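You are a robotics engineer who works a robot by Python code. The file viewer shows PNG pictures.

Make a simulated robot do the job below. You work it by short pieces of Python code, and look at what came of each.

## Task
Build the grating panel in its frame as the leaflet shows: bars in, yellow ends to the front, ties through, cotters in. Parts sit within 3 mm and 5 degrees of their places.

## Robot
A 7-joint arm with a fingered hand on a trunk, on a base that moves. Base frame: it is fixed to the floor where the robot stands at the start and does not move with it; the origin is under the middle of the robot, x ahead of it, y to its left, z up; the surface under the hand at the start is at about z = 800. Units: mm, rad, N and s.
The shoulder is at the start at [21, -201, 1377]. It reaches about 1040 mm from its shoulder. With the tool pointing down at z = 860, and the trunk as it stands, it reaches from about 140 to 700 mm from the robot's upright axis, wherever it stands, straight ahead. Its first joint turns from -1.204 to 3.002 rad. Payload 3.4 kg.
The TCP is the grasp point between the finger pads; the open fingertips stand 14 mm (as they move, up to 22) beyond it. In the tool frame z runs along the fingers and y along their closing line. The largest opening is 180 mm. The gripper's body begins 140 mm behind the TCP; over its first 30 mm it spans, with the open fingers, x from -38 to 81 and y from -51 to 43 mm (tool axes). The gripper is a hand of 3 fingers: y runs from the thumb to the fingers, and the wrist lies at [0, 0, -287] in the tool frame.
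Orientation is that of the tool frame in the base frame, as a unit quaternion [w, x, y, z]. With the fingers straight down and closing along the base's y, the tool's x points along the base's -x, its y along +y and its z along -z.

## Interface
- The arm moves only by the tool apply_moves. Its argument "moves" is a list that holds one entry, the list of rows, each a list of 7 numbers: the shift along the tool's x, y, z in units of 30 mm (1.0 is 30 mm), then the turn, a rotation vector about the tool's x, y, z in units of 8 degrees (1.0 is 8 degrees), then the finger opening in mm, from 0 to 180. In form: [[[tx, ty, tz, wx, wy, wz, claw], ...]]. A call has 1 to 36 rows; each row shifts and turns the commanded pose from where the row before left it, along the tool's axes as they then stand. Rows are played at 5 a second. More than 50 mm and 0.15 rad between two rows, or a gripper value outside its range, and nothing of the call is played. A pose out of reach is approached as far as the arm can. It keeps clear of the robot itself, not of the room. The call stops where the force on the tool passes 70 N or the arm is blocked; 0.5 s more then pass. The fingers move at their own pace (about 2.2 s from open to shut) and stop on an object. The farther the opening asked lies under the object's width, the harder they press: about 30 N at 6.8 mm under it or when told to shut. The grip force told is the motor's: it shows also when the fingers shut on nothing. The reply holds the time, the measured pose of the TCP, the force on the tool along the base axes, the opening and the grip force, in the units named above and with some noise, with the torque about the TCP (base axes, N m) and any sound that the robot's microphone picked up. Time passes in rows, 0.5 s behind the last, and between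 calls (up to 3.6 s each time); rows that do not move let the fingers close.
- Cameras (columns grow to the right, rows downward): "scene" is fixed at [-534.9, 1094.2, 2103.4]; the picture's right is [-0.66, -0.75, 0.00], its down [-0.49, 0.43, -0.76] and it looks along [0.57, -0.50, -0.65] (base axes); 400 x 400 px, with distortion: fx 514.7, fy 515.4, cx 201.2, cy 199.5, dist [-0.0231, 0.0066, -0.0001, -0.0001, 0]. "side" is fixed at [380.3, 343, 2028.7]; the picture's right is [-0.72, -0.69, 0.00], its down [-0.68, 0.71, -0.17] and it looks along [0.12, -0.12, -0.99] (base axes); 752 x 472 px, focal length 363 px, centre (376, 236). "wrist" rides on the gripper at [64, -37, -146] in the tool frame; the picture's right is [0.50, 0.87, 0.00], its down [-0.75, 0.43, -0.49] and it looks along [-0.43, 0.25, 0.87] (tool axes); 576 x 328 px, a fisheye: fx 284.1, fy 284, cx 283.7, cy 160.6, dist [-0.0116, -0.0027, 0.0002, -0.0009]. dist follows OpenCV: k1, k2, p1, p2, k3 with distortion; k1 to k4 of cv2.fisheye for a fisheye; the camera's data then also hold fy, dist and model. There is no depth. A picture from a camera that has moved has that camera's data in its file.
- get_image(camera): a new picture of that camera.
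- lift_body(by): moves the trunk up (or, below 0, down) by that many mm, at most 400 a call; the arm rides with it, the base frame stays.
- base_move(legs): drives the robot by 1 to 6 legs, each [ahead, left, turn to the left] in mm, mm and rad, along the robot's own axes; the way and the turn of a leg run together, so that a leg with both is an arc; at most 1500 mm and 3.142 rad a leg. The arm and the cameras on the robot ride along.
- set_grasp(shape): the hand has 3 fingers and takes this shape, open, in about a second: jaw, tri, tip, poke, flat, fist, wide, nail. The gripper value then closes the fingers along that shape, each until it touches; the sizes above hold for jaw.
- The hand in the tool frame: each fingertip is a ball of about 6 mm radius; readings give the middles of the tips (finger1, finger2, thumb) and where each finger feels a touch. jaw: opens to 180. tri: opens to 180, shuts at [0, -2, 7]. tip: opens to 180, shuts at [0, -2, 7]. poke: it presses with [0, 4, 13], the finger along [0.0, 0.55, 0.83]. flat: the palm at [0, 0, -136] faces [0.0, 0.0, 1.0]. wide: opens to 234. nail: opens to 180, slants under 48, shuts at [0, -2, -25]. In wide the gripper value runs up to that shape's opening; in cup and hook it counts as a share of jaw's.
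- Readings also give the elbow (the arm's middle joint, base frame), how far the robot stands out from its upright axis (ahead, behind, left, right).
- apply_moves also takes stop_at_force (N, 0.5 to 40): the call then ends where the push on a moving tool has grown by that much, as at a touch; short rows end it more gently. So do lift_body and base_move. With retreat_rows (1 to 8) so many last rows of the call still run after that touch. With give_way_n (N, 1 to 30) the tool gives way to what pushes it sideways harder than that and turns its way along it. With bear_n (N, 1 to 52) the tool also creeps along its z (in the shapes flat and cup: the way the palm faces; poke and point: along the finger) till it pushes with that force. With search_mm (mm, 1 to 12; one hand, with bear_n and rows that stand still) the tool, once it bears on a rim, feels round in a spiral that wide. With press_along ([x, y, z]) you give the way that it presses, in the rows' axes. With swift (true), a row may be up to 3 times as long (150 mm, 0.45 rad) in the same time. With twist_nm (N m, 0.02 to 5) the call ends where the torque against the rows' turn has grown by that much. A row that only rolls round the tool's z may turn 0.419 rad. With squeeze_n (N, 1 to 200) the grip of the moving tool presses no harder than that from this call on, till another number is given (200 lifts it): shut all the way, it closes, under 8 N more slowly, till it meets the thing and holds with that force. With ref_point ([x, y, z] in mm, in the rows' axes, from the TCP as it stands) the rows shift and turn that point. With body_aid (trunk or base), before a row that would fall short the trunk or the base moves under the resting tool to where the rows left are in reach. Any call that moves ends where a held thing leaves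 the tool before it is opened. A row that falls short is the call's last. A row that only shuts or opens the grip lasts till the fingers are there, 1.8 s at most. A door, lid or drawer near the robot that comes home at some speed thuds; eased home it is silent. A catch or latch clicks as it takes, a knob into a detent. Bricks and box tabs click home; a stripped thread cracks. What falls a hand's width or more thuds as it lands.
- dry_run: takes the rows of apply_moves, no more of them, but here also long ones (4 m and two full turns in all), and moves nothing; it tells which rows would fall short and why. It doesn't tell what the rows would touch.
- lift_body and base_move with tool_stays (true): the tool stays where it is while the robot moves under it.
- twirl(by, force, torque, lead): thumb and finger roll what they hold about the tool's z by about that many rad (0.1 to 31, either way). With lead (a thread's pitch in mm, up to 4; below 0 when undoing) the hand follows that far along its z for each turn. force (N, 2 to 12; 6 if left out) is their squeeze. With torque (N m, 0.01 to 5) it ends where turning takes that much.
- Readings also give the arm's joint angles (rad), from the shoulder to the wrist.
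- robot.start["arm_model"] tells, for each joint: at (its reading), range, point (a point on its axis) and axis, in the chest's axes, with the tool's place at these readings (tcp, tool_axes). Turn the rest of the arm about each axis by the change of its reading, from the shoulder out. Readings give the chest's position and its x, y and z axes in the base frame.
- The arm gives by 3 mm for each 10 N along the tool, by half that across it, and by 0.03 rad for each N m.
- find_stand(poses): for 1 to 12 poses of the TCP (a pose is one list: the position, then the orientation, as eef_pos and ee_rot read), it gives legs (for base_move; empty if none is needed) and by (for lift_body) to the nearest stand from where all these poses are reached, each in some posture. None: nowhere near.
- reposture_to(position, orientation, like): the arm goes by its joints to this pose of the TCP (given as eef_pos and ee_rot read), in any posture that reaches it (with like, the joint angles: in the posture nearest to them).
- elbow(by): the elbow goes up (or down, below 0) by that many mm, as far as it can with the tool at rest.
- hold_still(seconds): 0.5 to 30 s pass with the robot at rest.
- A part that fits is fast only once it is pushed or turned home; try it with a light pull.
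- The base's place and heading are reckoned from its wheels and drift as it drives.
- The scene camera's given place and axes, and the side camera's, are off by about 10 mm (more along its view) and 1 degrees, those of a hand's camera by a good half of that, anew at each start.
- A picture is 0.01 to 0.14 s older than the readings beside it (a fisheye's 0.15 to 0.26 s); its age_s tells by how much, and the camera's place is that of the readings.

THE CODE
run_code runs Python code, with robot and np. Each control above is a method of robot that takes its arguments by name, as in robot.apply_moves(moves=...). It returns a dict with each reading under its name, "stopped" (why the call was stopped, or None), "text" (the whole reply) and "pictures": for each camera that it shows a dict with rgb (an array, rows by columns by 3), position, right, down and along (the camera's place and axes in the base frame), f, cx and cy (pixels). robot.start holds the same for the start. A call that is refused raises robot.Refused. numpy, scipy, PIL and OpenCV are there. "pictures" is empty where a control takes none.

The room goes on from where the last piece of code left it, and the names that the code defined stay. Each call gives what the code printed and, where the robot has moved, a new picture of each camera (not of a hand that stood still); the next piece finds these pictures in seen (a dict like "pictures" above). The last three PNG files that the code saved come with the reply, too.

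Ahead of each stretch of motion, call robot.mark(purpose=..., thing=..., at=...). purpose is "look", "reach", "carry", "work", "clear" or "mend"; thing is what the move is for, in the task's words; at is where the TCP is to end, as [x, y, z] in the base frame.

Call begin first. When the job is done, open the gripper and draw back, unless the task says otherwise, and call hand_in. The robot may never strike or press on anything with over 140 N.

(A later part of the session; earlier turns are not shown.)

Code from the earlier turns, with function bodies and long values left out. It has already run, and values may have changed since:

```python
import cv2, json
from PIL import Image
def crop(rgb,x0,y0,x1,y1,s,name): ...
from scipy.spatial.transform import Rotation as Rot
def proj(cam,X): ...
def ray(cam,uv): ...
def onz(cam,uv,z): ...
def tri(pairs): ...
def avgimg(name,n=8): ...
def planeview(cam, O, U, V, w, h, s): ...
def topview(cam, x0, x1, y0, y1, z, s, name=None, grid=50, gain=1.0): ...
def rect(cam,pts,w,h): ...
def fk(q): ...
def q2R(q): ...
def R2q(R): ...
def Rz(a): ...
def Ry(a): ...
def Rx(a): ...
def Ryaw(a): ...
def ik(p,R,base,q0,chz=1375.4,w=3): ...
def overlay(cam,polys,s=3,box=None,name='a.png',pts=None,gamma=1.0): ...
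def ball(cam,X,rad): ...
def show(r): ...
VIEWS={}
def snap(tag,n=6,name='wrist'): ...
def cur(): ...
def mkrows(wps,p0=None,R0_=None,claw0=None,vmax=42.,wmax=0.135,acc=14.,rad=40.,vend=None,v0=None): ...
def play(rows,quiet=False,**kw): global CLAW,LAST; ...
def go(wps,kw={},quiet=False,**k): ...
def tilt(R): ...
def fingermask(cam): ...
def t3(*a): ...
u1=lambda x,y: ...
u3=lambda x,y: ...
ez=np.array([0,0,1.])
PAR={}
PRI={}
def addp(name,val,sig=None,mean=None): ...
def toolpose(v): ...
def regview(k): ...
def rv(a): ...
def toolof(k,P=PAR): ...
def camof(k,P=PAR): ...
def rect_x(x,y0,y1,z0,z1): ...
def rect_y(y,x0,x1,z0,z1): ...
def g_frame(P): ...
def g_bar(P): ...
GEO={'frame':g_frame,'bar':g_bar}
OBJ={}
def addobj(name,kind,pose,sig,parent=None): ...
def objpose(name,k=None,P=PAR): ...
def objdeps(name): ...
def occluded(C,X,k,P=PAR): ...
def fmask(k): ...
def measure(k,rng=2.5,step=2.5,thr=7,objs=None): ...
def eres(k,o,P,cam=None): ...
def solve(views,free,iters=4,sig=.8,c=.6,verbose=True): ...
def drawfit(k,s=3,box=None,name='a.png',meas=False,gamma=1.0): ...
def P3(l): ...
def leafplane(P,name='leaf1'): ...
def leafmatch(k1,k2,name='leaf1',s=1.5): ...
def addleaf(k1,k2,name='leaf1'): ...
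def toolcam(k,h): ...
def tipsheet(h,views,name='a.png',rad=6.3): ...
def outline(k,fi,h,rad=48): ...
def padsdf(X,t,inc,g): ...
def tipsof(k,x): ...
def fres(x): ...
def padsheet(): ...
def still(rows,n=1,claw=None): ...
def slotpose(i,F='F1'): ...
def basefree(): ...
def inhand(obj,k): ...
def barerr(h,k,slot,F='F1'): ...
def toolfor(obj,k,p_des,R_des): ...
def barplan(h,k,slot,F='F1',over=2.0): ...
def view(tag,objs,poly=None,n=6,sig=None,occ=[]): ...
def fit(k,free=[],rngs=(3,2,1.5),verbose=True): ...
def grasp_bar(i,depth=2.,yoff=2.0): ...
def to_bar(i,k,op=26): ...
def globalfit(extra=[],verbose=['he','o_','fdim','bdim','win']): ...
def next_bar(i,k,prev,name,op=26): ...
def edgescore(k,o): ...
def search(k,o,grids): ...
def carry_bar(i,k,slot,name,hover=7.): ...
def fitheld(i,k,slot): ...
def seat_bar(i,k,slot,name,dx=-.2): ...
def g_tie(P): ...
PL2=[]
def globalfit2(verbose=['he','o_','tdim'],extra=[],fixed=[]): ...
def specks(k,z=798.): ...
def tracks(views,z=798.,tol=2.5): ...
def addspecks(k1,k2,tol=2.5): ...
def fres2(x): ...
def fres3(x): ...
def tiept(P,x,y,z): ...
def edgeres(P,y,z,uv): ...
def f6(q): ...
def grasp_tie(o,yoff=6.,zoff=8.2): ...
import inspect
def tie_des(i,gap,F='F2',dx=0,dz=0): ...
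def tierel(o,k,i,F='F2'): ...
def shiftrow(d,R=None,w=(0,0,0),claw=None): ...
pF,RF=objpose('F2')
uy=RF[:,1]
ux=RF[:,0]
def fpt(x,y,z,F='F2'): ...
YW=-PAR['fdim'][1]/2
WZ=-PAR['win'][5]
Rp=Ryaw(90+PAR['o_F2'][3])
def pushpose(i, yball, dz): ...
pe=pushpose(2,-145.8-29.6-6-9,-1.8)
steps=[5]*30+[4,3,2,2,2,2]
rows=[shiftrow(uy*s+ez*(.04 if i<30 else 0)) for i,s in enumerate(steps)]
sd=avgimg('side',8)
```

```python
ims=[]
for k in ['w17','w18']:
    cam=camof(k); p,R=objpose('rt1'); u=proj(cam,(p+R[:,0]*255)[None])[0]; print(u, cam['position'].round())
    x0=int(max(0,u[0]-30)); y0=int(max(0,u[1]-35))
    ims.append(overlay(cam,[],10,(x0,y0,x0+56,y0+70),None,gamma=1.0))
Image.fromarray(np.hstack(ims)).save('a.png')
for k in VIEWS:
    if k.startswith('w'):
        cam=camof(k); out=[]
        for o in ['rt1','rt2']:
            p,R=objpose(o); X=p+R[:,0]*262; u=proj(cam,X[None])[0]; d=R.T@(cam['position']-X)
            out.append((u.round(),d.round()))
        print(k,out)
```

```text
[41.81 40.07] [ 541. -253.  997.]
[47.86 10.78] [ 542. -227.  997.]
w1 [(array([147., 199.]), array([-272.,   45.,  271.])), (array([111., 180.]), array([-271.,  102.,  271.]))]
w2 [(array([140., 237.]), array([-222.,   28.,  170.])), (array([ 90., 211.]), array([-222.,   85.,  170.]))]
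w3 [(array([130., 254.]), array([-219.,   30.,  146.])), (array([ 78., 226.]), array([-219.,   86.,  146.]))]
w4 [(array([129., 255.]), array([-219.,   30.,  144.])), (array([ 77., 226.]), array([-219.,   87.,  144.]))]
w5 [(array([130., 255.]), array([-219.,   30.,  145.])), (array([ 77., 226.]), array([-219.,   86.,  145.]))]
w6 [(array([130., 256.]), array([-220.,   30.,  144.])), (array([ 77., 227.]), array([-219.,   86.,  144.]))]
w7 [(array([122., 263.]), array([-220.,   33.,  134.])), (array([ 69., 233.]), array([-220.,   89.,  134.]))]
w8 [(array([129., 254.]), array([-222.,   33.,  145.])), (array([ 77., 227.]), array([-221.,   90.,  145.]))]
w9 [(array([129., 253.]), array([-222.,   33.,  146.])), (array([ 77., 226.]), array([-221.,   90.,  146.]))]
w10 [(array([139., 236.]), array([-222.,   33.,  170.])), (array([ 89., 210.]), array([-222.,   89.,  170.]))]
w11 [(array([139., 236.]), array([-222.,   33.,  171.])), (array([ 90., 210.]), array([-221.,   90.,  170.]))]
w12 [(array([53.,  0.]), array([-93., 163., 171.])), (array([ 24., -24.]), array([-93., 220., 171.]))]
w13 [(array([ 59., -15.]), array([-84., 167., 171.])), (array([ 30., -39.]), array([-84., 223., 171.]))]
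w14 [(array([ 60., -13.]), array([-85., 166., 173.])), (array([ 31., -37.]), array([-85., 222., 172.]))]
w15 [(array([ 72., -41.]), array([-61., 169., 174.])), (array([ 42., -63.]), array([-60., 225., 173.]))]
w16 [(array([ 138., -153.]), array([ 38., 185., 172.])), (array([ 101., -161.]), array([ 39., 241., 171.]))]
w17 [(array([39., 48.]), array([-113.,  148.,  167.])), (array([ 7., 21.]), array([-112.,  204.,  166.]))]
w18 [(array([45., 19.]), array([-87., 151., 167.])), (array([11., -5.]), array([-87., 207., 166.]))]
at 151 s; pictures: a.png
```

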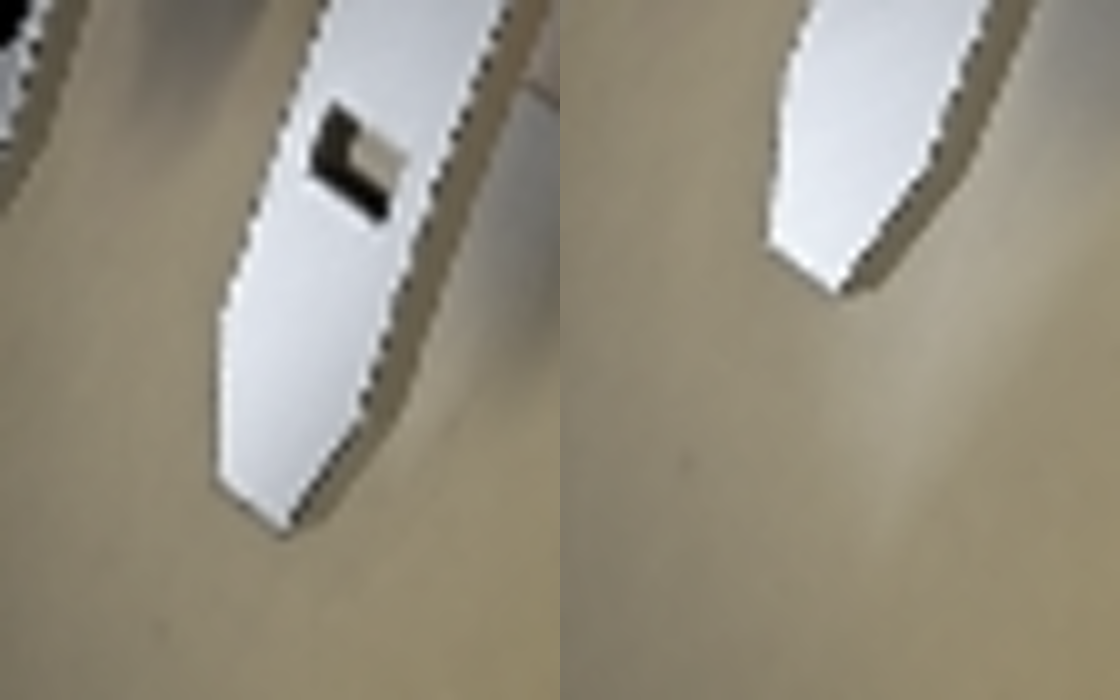

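```python
PAR['tdim'][7]=PAR['tdim'][3]; PRI['tdim'][0][7]=PAR['tdim'][3]
k='w17'; cam=camof(k); tp,tR=toolof(k)
def toolray(u):
    d=np.asarray(ray(cam,np.array(u,float))).ravel(); return tR.T@(cam['position']-tp),tR.T@d
def onplane(u,az):
    c,d=toolray(u); n=np.array([-np.sin(np.radians(az)),np.cos(np.radians(az)),0]); t=-(c@n)/(d@n); X=c+t*d
    return X.round(1),round(float(np.hypot(X[0],X[1])),1)
print('thumb ring',onplane((235,149.5),-90),'knuckle',onplane((134,165),-90),'pad end',onplane((254,133),-90))
print('f1 ring',onplane((327,136),30),'knuckle',onplane((398,168),30),'pad end',onplane((302,134),30))
def drawballs(k,pts,s,box,name):
    cam=camof(k); tp,tR=toolof(k); im=overlay(cam,[],s,box,None,gamma=.8)
    for X,rad in pts:
        Xw=tp+tR@np.array(X,float); d=Xw-cam['position']; d/=np.linalg.norm(d); a=np.cross(d,[0,0,1.]); a/=np.linalg.norm(a); b=np.cross(d,a)
        th=np.linspace(0,6.283,60); C=Xw+rad*(np.outer(np.cos(th),a)+np.outer(np.sin(th),b))
        for u in (proj(cam,C)-box[:2]+.5)*s-.5: cv2.circle(im,(int(u[0]),int(u[1])),1,(255,0,255),-1)
    Image.fromarray(im).save(name)
drawballs('w17',[(t,6) for t in VIEWS['w17']['reading']['fingertips']],7,(210,95,350,230),'a.png')
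drawballs('w16',[(t,6) for t in VIEWS['w16']['reading']['fingertips']],7,(190,85,350,230),'b.png')
```

```text
thumb ring (array([  0. , -21.3, -19.8]), 21.3) knuckle (array([  0. , -54.1, -62.5]), 54.1) pad end (array([  0. , -14. ,   7.6]), 14.0)
f1 ring (array([ 25.6,  14.8, -13.8]), 29.6) knuckle (array([ 43.1,  24.9, -61.2]), 49.8) pad end (array([14.6,  8.4,  2.8]), 16.8)
at 151 s; pictures: a.png, b.png
```

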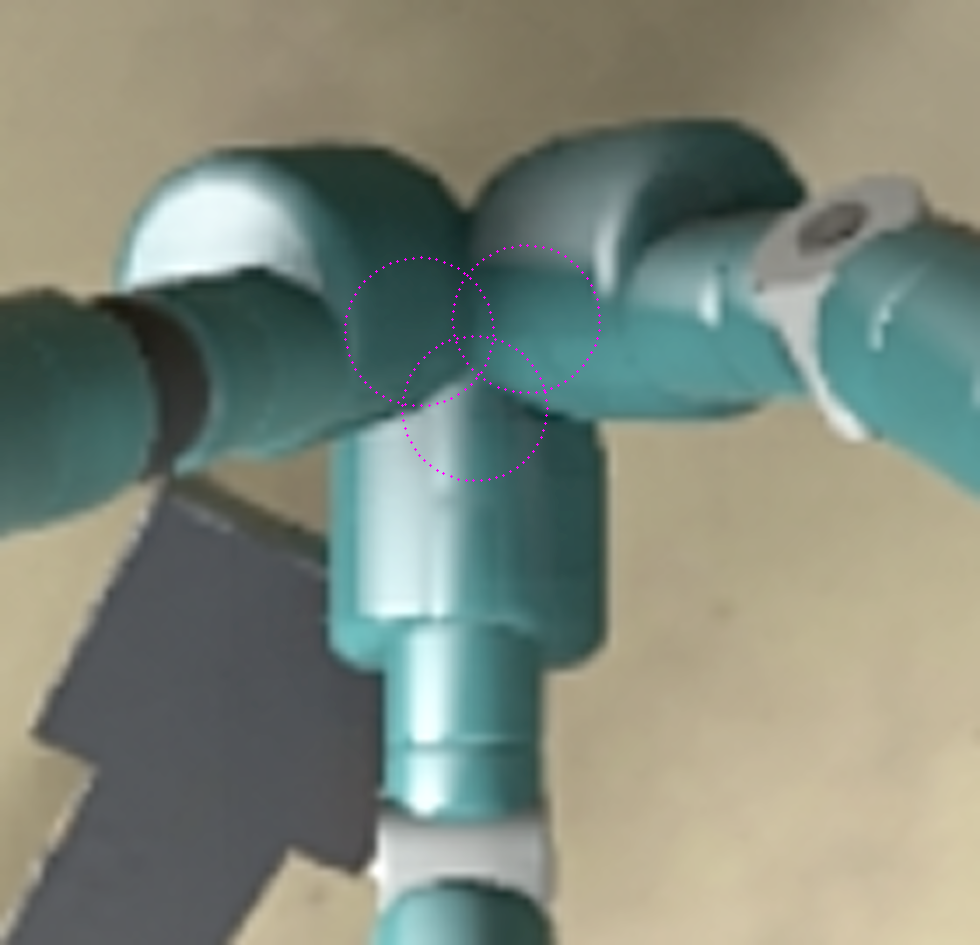

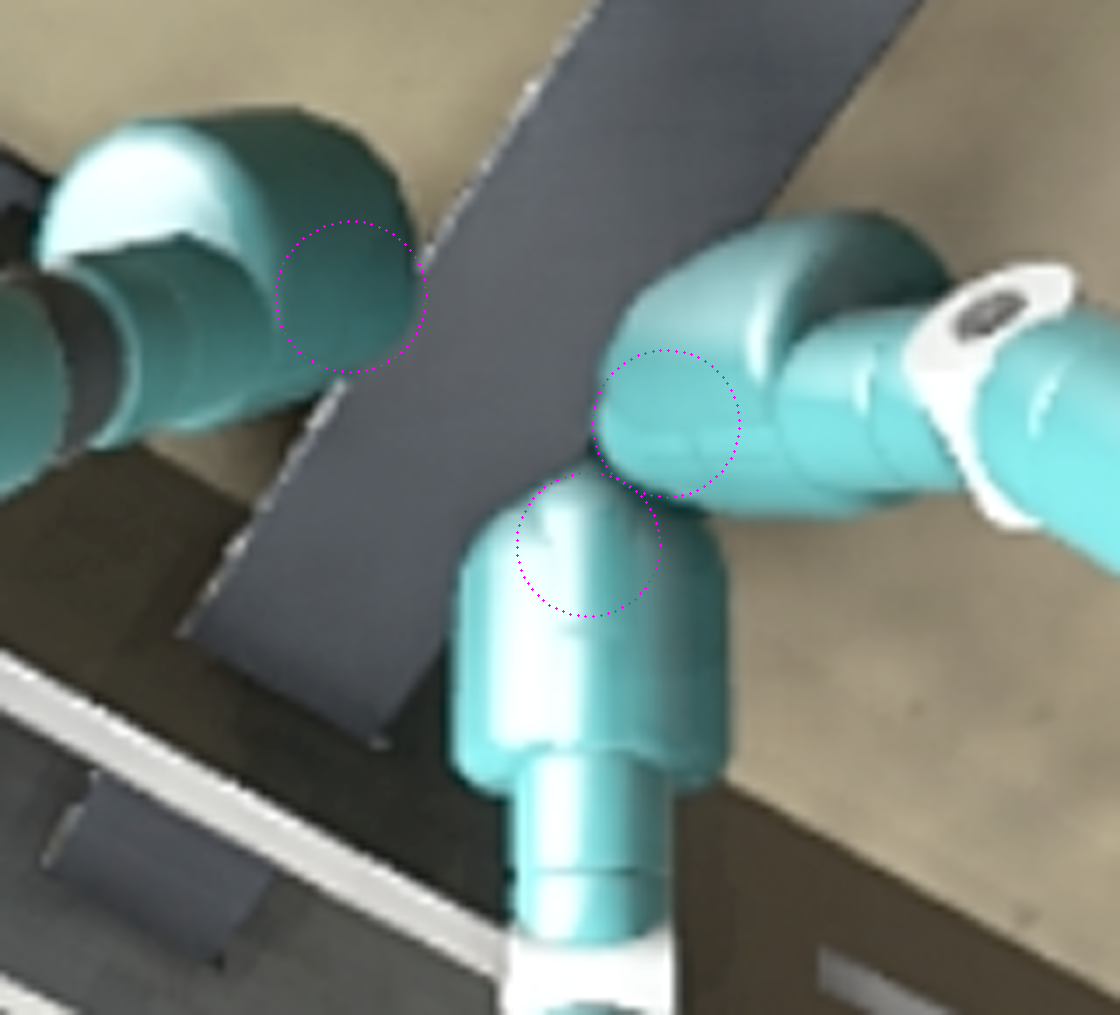

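```python
def regrip_pose(i,yrel,zt,xt=0.4,yoff=7.5,zoff=7.6):
    return fpt(PAR['win'][i]+xt-yoff,YW+yrel,WZ+zt+zoff)
p0,R0=cur()
pg=regrip_pose(2,-136.5+41,-1.7)+ez*0.8
wps=[(p0-uy*11+ez*5,None,10,9),(p0-uy*8+ez*20-ux*2,Rp,30,16),(pg+ez*18-uy*22,Rp,48),(pg+ez*12,Rp,48,12),(pg,Rp,48,8)]
rows,poses=mkrows(wps,p0,R0,0,vmax=26,acc=10,rad=12)
for (p,R),rw in zip(poses,rows): print(np.round(RF.T@(p-fpt(PAR['win'][2],YW,WZ)),1),round(rw[6]))
robot.mark(purpose='mend',thing='tie',at=[float(a) for a in pg])
r=play(still(rows,2))
print(RF.T@(cur()[0]-fpt(PAR['win'][2],YW,WZ)))
PRI['o_t0'][0][:]=PAR['o_t0']
W=view('w19',['F2']+PL2+['t0'],poly=36)
fit('w19',['o_t0'],rngs=(4,3,2,1.5)); tierel('t0','w19',2); print('in hand',inhand('t0','w19').round(2))
drawfit('w19',s=2,name='b.png',gamma=.7)
```

```text
[   3.7 -177.4    6.3] 6
[   3.1 -180.8   12.4] 15
[   1.3 -175.3   22.6] 31
[  -1.6 -155.8   23.8] 37
[  -4.8 -133.4   24.3] 43
[  -6.6 -118.1   23.9] 48
[  -7.1 -107.5   22. ] 48
[ -7.1 -97.9  18.6] 48
[ -7.1 -95.5  12.9] 48
[ -7.1 -95.5   6.7] 48
clock: 153.0
eef_pos: [497.1, -87.7, 864.1]
ee_rot: [-0.002, 0.714, -0.7, -0.002]
force: [-1.0, -0.3, 0.0]
mean force: [0.07, -0.28, -0.82]
torque: [0.02, -0.01, -0.01]
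gripper_width: 46.1
grip_force: 0.1
fingertips: [[26.4, 15.4, 7.6], [-26.8, 15.7, 7.7], [0.1, -30.3, 7.7]]
joint angles: [0.871, 0.613, -1.269, 1.815, -2.149, 1.573, 1.087]
joints allow a turn about the tool's z of: [2.443, -4.189]
robot x, y, heading: [88.8, -22.0, -0.003]
chest position: [96.5, -27.9, 1375.3]
[ -6.19 -94.35   8.37]
n 409 median|r| 0.115
  pose_w19 [-1.03 -0.02  0.15 -0.12  0.15 -0.03] +- [0.22 0.21 0.26 0.09 0.07 0.08]
  o_t0 [  57.78 -252.06  -20.56   89.99   -0.34    0.39] +- [0.34 0.29 0.8  0.18 0.54 1.56]
tip rel window (x, y, z) [ -0.29 134.06  -1.23]  grip [ -0.33 -28.94  -2.19]  shoulder [  -0.35 -134.94   -2.82]  yaw,pitch,roll [-0.01 -0.34  0.39]
in hand [-41.03  -8.06 -10.82   0.19  -0.09   0.19]
at 153 s; pictures: scene, wrist, side, b.png
```

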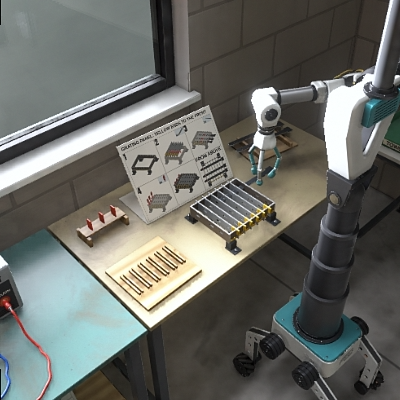

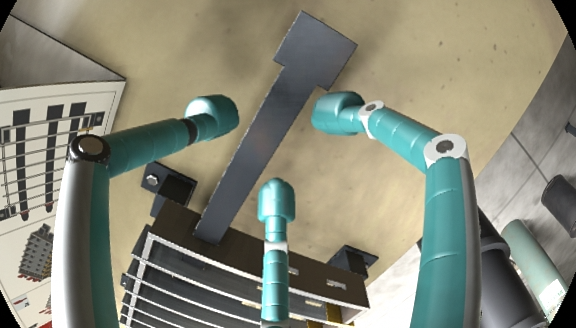

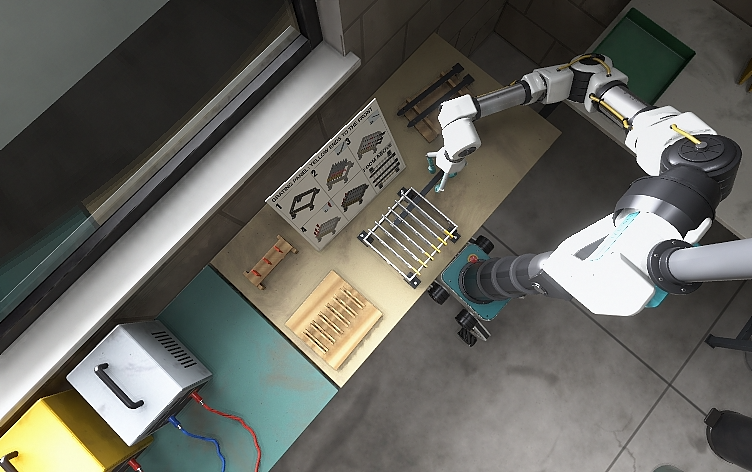

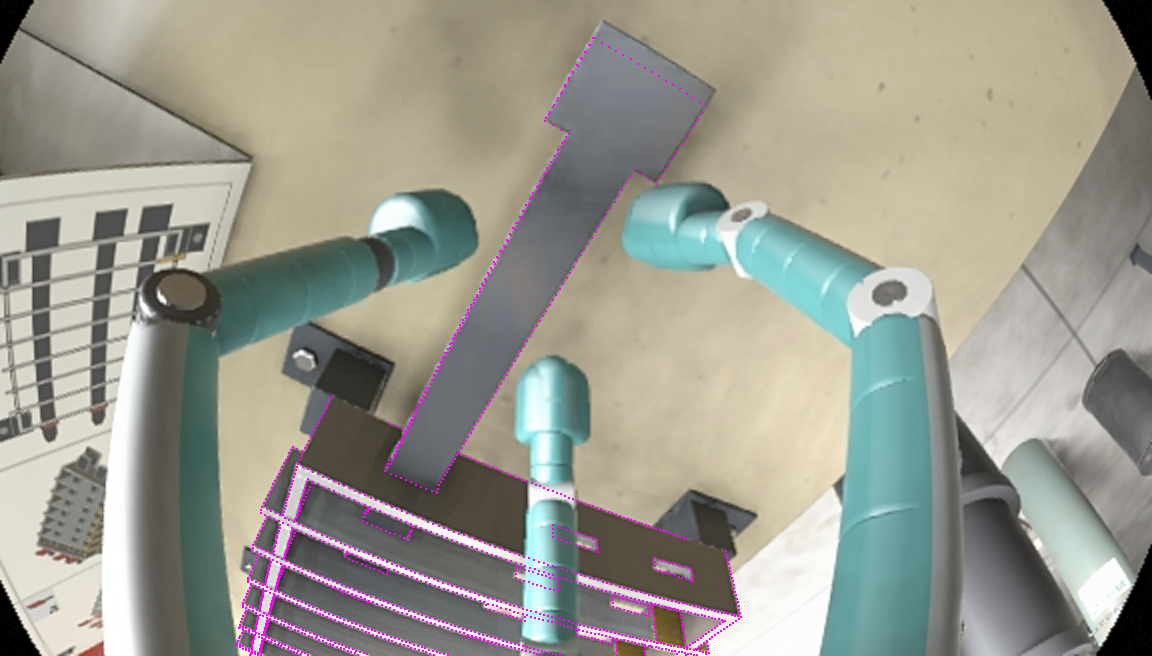

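```python
a=overlay(camof('w19'),[],8,(260,0,370,110),None,gamma=.7)
b=overlay(camof('w17'),[],8,(195,140,305,250),None,gamma=.7)
Image.fromarray(np.hstack([a,b])).save('a.png')
cam=camof('w1'); p,R=objpose('rt1'); print(proj(cam,p[None]), cam['position'])
Image.fromarray(overlay(cam,[],2,(0,0,576,328),None,gamma=.7)).save('b.png')
sd=avgimg('side',10)
Image.fromarray(overlay(sd,[],10,(385,50,490,215),None,gamma=.7)).save('c.png')
```

```text
[[234.46   1.28]] [ 624.01 -423.17 1101.65]
at 153 s; pictures: a.png, b.png, c.png
```

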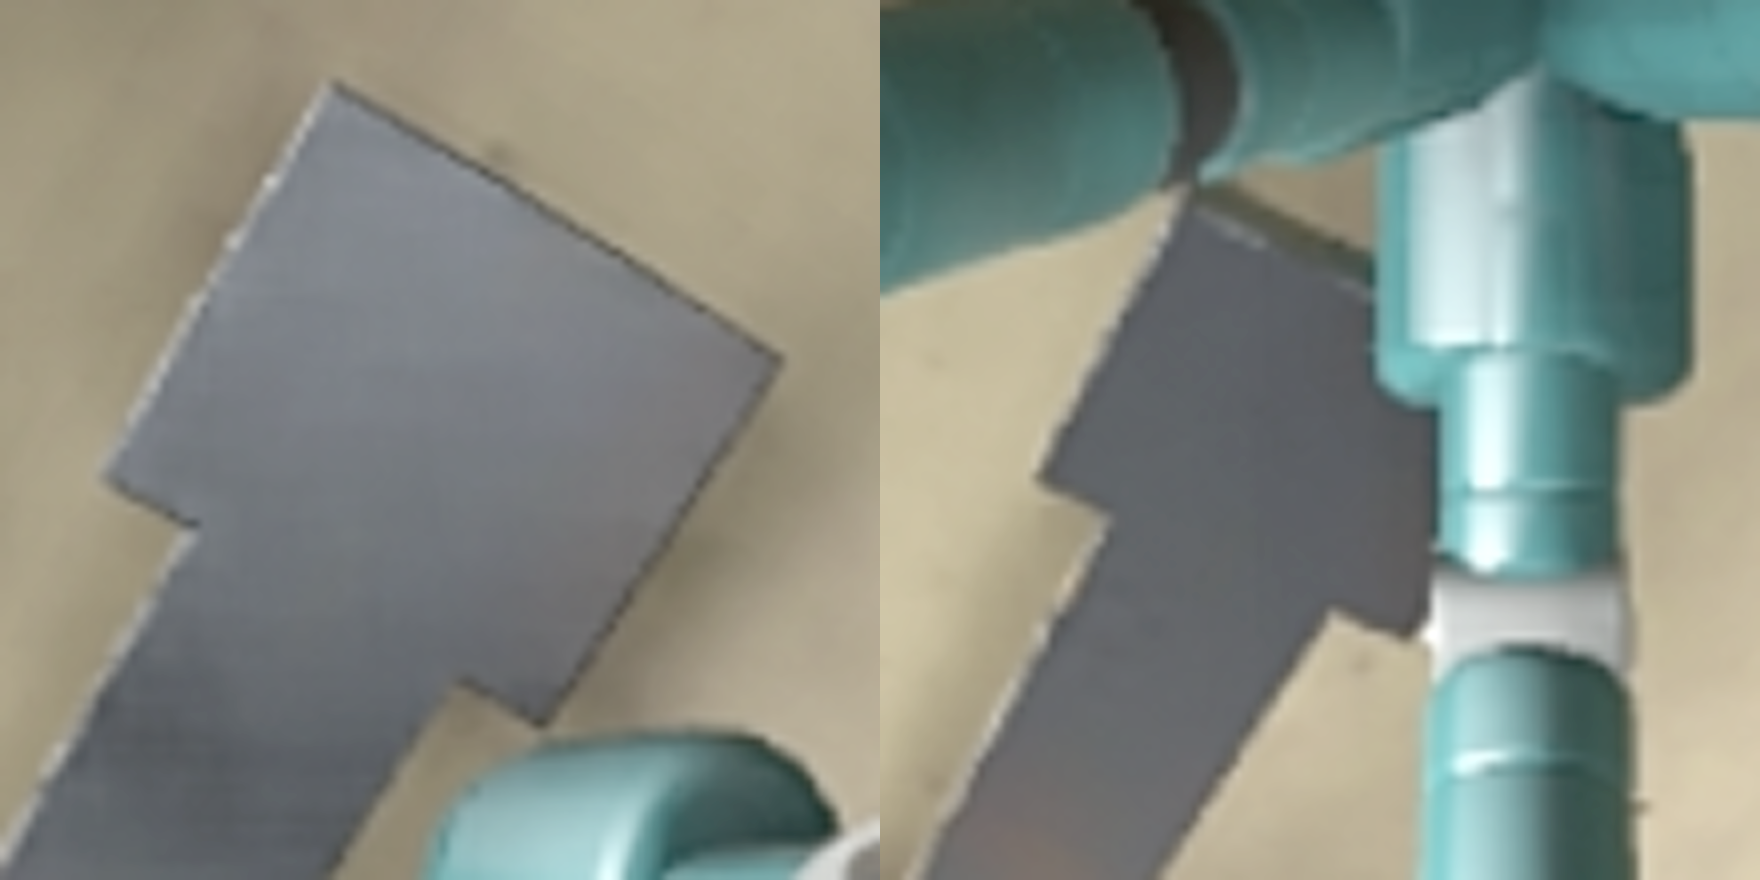

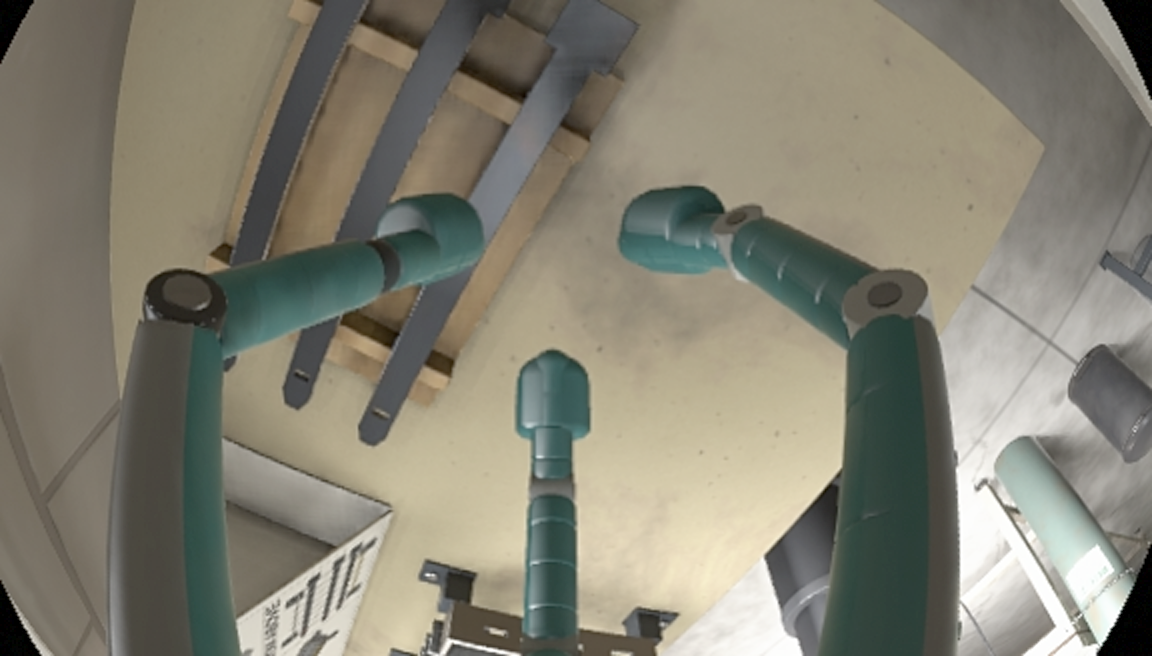

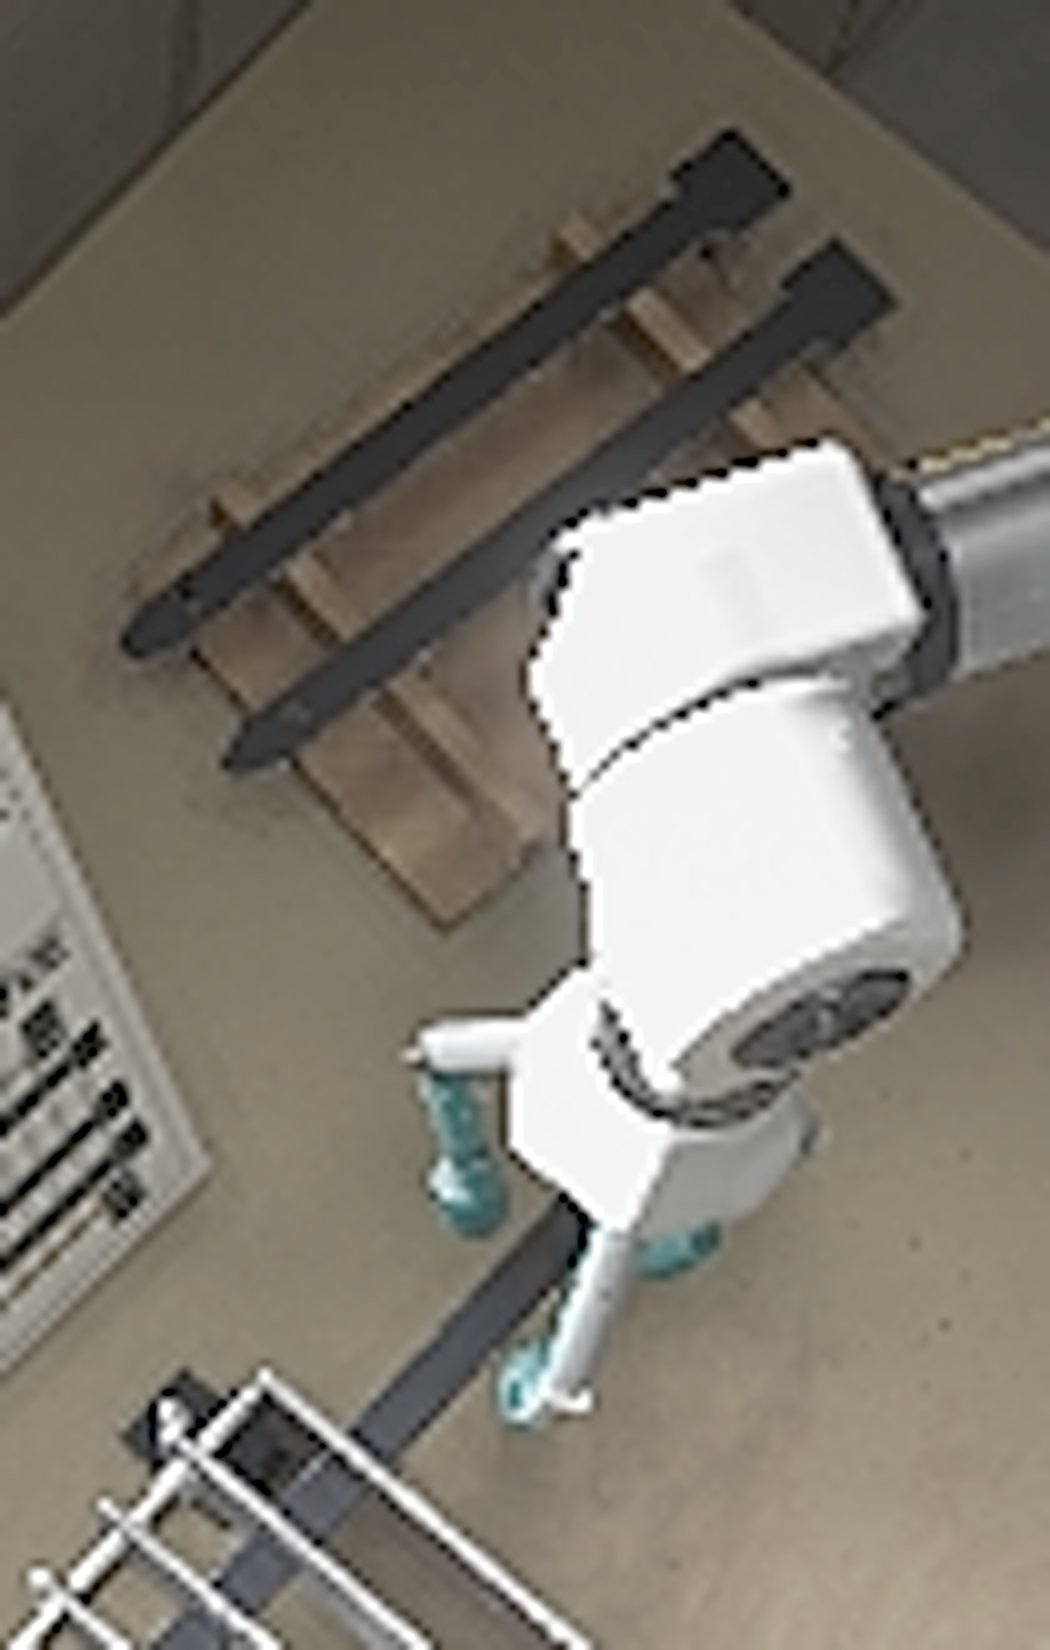

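```python
PAR['tdim'][1]=29.8; PRI['tdim'][0][1]=29.8
fit('w19',['o_t0'],rngs=(3,2,1.5)); tierel('t0','w19',2); print('in hand',inhand('t0','w19').round(2))
robot.mark(purpose='reach',thing='tie',at=[float(a) for a in cur()[0]-ez*2.8])
r=play([shiftrow(-ez*1.6,claw=44),shiftrow(-ez*1.2,claw=38)]+[[0,0,0,0,0,0,0]]*4,squeeze_n=6)
print(RF.T@(cur()[0]-fpt(PAR['win'][2],YW,WZ)))
PRI['o_t0'][0][:]=PAR['o_t0']
W=view('w20',['F2']+PL2+['t0'],poly=0)
fit('w20',['o_t0'],rngs=(4,3,2,1.5)); tierel('t0','w20',2); print('in hand',inhand('t0','w20').round(2))
drawfit('w20',s=2,name='b.png',gamma=.7)
```

```text
n 438 median|r| 0.123
  pose_w19 [-1.03  0.03  0.05 -0.09  0.15 -0.02] +- [0.22 0.21 0.26 0.09 0.07 0.08]
  o_t0 [  58.04 -252.54  -19.59   90.02   -0.29   -0.43] +- [0.32 0.23 0.69 0.17 0.53 1.56]
tip rel window (x, y, z) [ -0.2  133.57  -0.51]  grip [ -0.13 -29.43  -1.32]  shoulder [  -0.09 -135.43   -1.85]  yaw,pitch,roll [ 0.02 -0.29 -0.43]
in hand [-41.55  -8.32  -9.72   0.23  -0.01  -0.63]
clock: 155.5
eef_pos: [495.1, -88.2, 861.2]
ee_rot: [-0.002, 0.714, -0.7, -0.002]
force: [0.2, 0.2, 0.5]
mean force: [-0.65, 0.56, 0.13]
torque: [0.01, -0.03, -0.02]
gripper_width: 20.0
grip_force: 5.8
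fingertips: [[7.3, 4.4, 6.3], [-3.9, 5.3, 7.9], [-1.1, -24.5, 7.3]]
touch: [[6.4, 1.6, 5.8], [-1.6, 0.5, 7.3], [0.1, -19.8, 7.4]]
joint angles: [0.867, 0.613, -1.271, 1.813, -2.152, 1.567, 1.086]
joints allow a turn about the tool's z of: [2.443, -4.189]
robot x, y, heading: [88.8, -22.0, -0.003]
chest position: [96.3, -27.6, 1375.3]
[ -8.2  -94.8    5.47]
n 357 median|r| 0.122
  pose_w20 [-0.24  0.91  0.1  -0.05  0.03 -0.15] +- [0.23 0.26 0.28 0.09 0.08 0.1 ]
  o_t0 [  59.63 -253.2   -19.25   90.54   -0.19   -0.51] +- [0.35 0.28 0.74 0.17 0.53 1.75]
tip rel window (x, y, z) [ -1.05 132.91  -0.64]  grip [  0.5  -30.08  -1.17]  shoulder [   1.5  -136.08   -1.51]  yaw,pitch,roll [ 0.54 -0.19 -0.51]
in hand [-41.87 -10.37  -6.68   0.88   0.07  -0.54]
at 155 s; pictures: scene, wrist, side, b.png
```

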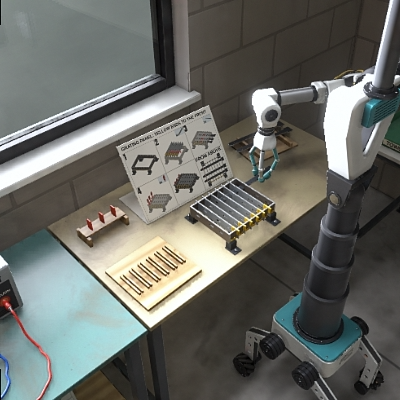

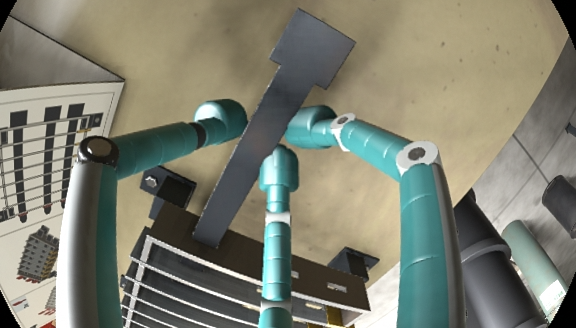

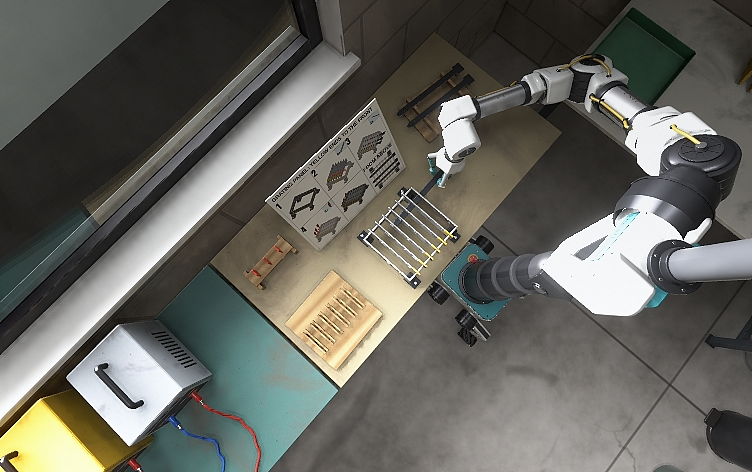

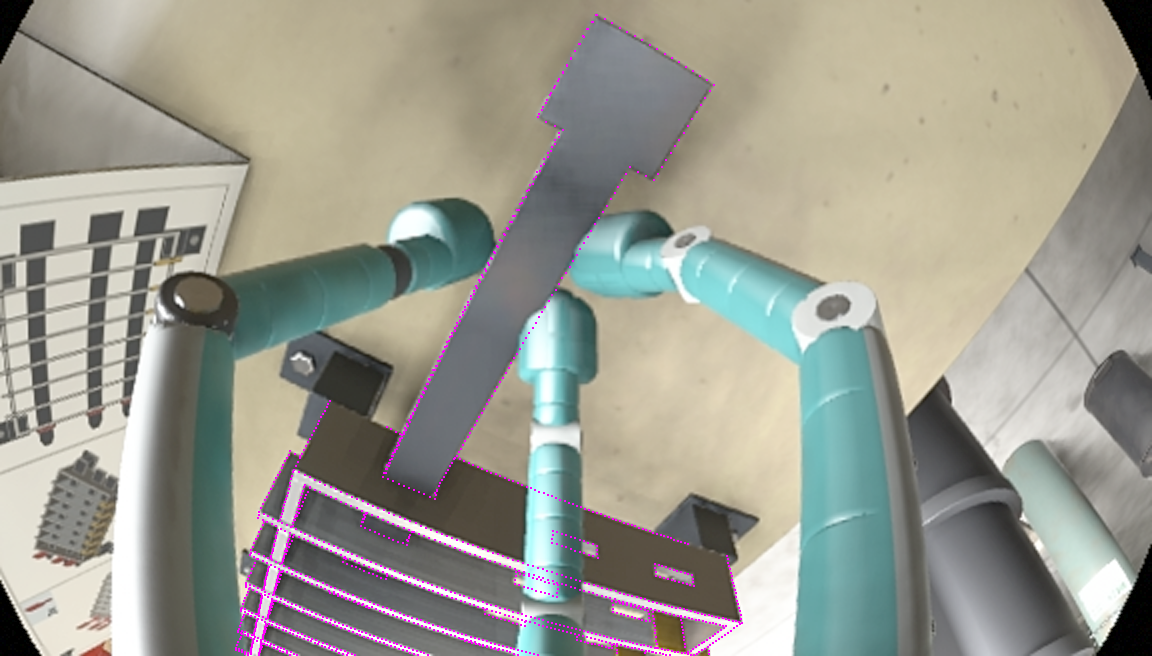

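```python
steps=[0.0,1.5,2.5,3.5,4.5,5,5,5,5,5,5,5,4,3]
print(sum(steps))
rows=[shiftrow(uy*s+ez*(.8 if i==0 else 0)) for i,s in enumerate(steps)]
robot.mark(purpose='work',thing='tie',at=[float(a) for a in cur()[0]+uy*sum(steps)])
r=play(still(rows,2),stop_at_force=5)
rel=RF.T@(cur()[0]-fpt(PAR['win'][2],YW,WZ)); print(rel)
PAR['o_t0'][1]=YW+rel[1]-41.5; PAR['o_t0'][2]=WZ-.7; PRI['o_t0'][0][:]=PAR['o_t0']
W=view('w21',['F2']+PL2+['t0'],poly=0)
fit('w21',['o_t0'],rngs=(4,3,2,1.5)); tierel('t0','w21',2); print('in hand',inhand('t0','w21').round(2))
drawfit('w21',s=2,name='b.png',gamma=.7)
```

```text
54.0
clock: 158.8
eef_pos: [495.1, -34.7, 861.8]
ee_rot: [-0.001, 0.714, -0.7, -0.002]
force: [-3.3, -1.4, -0.1]
mean force: [-2.17, -1.34, -0.53]
torque: [-0.01, 0.03, -0.06]
gripper_width: 19.8
grip_force: 6.4
fingertips: [[7.3, 4.4, 6.3], [-2.4, 3.5, 7.7], [-1.1, -24.5, 7.3]]
touch: [[6.4, 1.4, 6.7], [-2.6, 1.2, 6.9], [-0.7, -19.9, 7.6]]
joint angles: [0.878, 0.478, -1.286, 1.756, -2.18, 1.607, 1.148]
joints allow a turn about the tool's z of: [2.269, -4.363]
robot x, y, heading: [88.8, -22.0, -0.003]
chest position: [96.2, -27.8, 1375.3]
[ -6.94 -41.32   6.08]
n 530 median|r| 0.115
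  pose_w21 [-1.66  0.99 -0.36 -0.04  0.12 -0.07] +- [0.14 0.2  0.24 0.07 0.07 0.08]
  o_t0 [  59.66 -200.73  -17.29   90.25   -0.16    0.09] +- [0.27 0.22 0.68 0.16 0.56 1.72]
tip rel window (x, y, z) [  0.35 185.39   1.2 ]  grip [ 1.07 22.39  0.74]  shoulder [  1.54 -83.61   0.44]  yaw,pitch,roll [ 0.25 -0.16  0.09]
in hand [-42.82 -10.64  -5.12   0.54   0.05  -0.11]
at 159 s; pictures: scene, wrist, side, b.png
```

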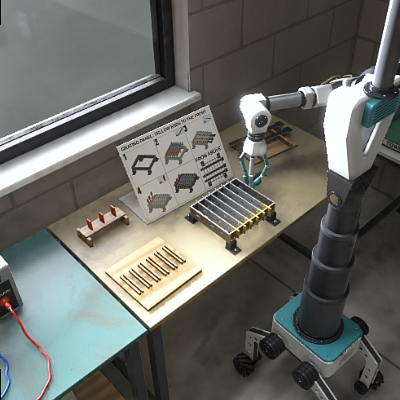

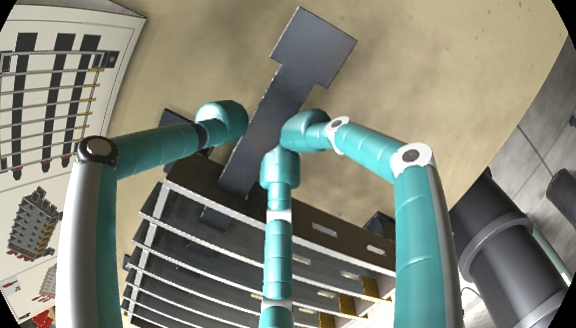

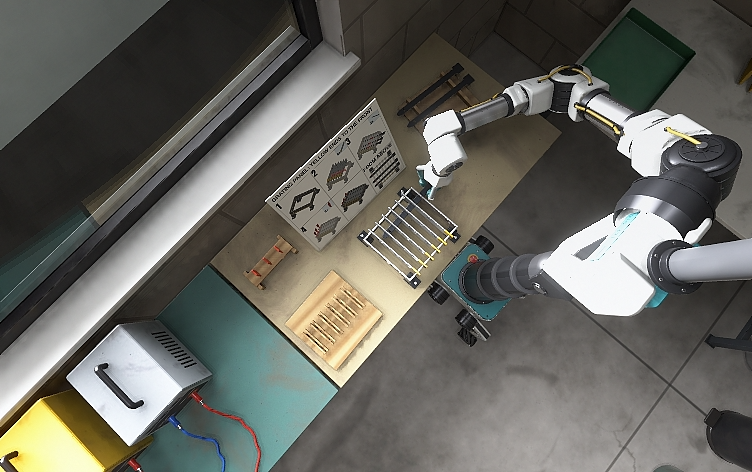

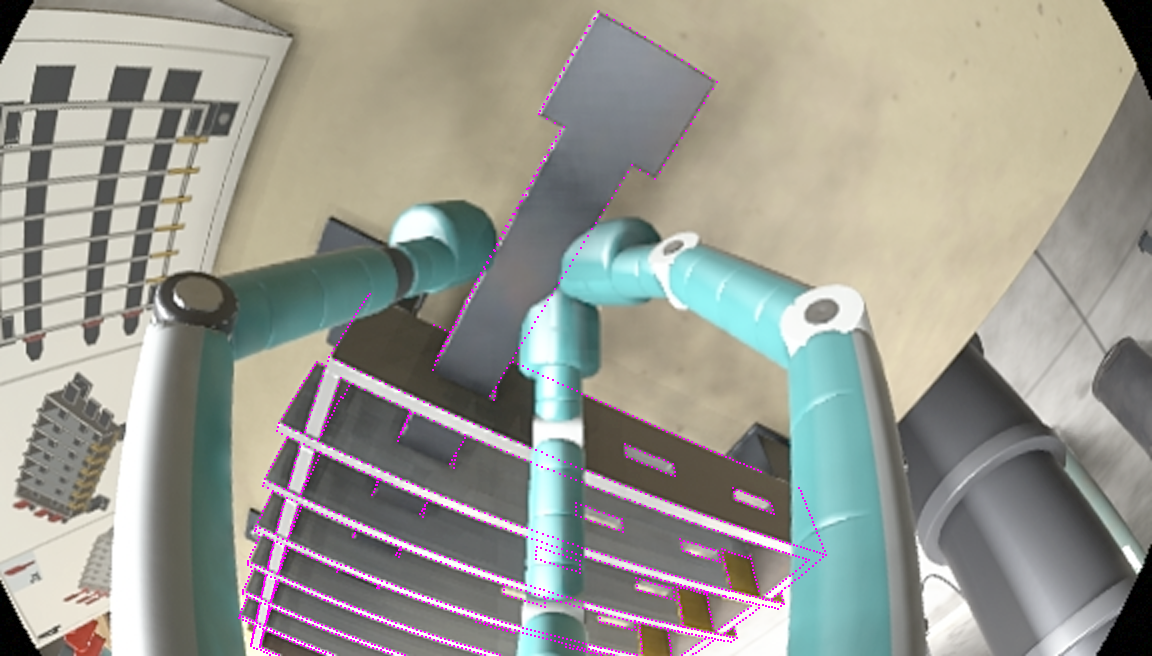

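```python
def handballs(w):
    """rough spheres of the three fingers in the tool frame at opening w"""
    out=[]
    for az in (30,150,-90):
        u=np.array([np.cos(np.radians(az)),np.sin(np.radians(az)),0]); r0=6+w/2; s=np.radians(48-0.15*w)
        c=u*r0+np.array([0,0,7.]); ax=u*np.sin(s)+np.array([0,0,-np.cos(s)])
        out+=[(c,6.),(c+ax*7,9.5),(c+ax*12,10.5),(c+ax*17,10.5),(c+ax*30,8.)]
        kn=u*(53+w*.2)+np.array([0,0,-62.]); rg=c+ax*30
        out+=[(rg+(kn-rg)*t,9.) for t in (.33,.66,1)]
    return np.array([o[0] for o in out]),np.array([o[1] for o in out])
def boxdist(X,B):
    lo=B[[0,2,4]];hi=B[[1,3,5]]; d=np.maximum(np.maximum(lo-X,X-hi),0); return np.linalg.norm(d,axis=1)
def clearance(p,R,w,objs):
    C,rad=handballs(w); X=C@R.T+p; res={}
    for o in objs:
        po,Ro=objpose(o); Xl=(X-po)@Ro; res[o]=round(float(min((boxdist(Xl,B)-rad).min() for B in GEO[OBJ[o][0]](PAR)[1])),1)
    return res
def Rlean(deg): return Rot.from_rotvec(ux*np.radians(deg)).as_matrix()@Rp
Rl=Rlean(40); print(Rl[:,2])
def wpt(i,x,y,z): return fpt(PAR['win'][i]+x,YW+y,WZ+z)
p0,R0=cur(); yend=-83.6-29.8
pe=wpt(2,8.5,yend-20-9,-7.5)
wps=[(p0+ux*3-uy*8+ez*15,None,42,14),(wpt(2,0,-80,27),Rlean(12),22),(wpt(2,7,yend-24,24),Rlean(36),8),(pe+ez*12-uy*1,Rl,8,14),(pe,Rl,8,10)]
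rows,poses=mkrows(wps,p0,R0,42,vmax=34,acc=12,rad=14)
for (p,R),rw in zip(poses,rows): print(np.round(RF.T@(p-wpt(2,0,0,0)),1),round(rw[6]),clearance(p,R,rw[6],['t0','F2']))
rows=[[0,0,0,0,0,0,42]]+rows
print(robot.dry_run(moves=[rows+[shiftrow(uy*95,poses[-1][1],claw=8)]])['text'])
```

```text
[-0.02  0.64 -0.77]
[ -5.  -46.5  15.6] 42 {'t0': 5.3, 'F2': 3.3}
[ -3.2 -55.   22.2] 38 {'t0': 7.2, 'F2': 15.7}
[ -1.2 -70.7  25.2] 28 {'t0': 6.7, 'F2': 36.8}
[  1.2 -89.7  26.5] 20 {'t0': 7.0, 'F2': 60.3}
[   3.4 -107.9   25.5] 15 {'t0': 5.7, 'F2': 81.4}
[   5.5 -125.1   24.6] 11 {'t0': 11.7, 'F2': 101.4}
[   6.9 -136.1   22.4] 8 {'t0': 16.1, 'F2': 113.9}
[   7.9 -141.    12.3] 8 {'t0': 12.9, 'F2': 118.6}
[   8.5 -143.     0.9] 8 {'t0': 9.3, 'F2': 120.6}
[   8.5 -142.4   -7.5] 8 {'t0': 6.8, 'F2': 120.0}
every row is in reach
fingertips at the last pose, as now bent (base frame): [[505.0, -42.0, 839.0], [506.0, -33.0, 845.0], [534.0, -35.0, 843.0]]
at 159 s; pictures: scene, wrist, side
```

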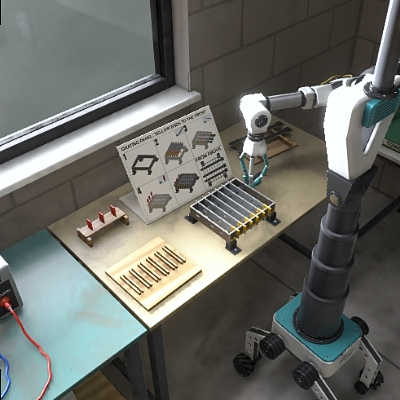

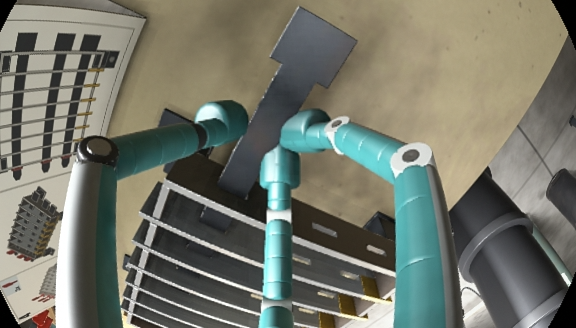

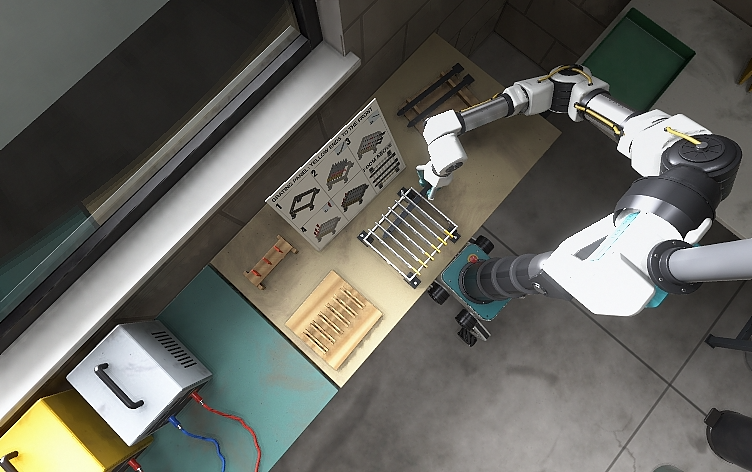

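```python
robot.mark(purpose='reach',thing='tie head',at=[float(a) for a in pe])
r=play(still(rows,2))
print(RF.T@(cur()[0]-wpt(2,0,0,0)))
PAR['o_t0'][[0,2,3,4,5]]=[59,WZ-.6,90.1,0,0]; PRI['o_t0'][0][:]=PAR['o_t0']; PRI['o_t0'][1][:]=[1,2,.4,.4,.2,1.5]
W=view('w22',['F2']+PL2+['t0'],poly=0)
fit('w22',['o_t0'],rngs=(4,3,2,1.5)); tierel('t0','w22',2); print(clearance(*toolof('w22'),8,['t0']))
drawfit('w22',s=2,name='b.png',gamma=.7)
```

```text
clock: 162.5
eef_pos: [513.0, -135.5, 848.4]
ee_rot: [-0.241, 0.673, -0.655, -0.246]
force: [-0.1, 0.1, 1.5]
mean force: [-0.25, 0.12, 0.09]
torque: [0.0, 0.02, -0.03]
gripper_width: 7.9
grip_force: 0.0
fingertips: [[9.8, 4.8, 7.7], [-9.8, 5.7, 7.3], [-0.2, -11.3, 7.1]]
joint angles: [0.475, 0.944, -0.986, 1.6, -1.436, 0.962, 0.19]
joints allow a turn about the tool's z of: [2.793, -3.142]
robot x, y, heading: [88.8, -22.0, -0.003]
chest position: [93.7, -28.1, 1375.9]
[   8.57 -142.51   -7.34]
n 101 median|r| 0.15
  pose_w22 [-0.72 -0.71 -0.28 -0.05 -0.03  0.09] +- [0.38 0.49 0.36 0.13 0.11 0.11]
  o_t0 [  59.66 -200.22  -18.25   90.39   -0.05    0.24] +- [0.36 1.36 0.34 0.26 0.19 1.13]
tip rel window (x, y, z) [ -0.3  185.89  -0.25]  grip [ 0.81 22.9  -0.41]  shoulder [  1.54 -83.1   -0.51]  yaw,pitch,roll [ 0.39 -0.05  0.24]
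{'t0': 7.9}
at 163 s; pictures: scene, wrist, side, b.png
```

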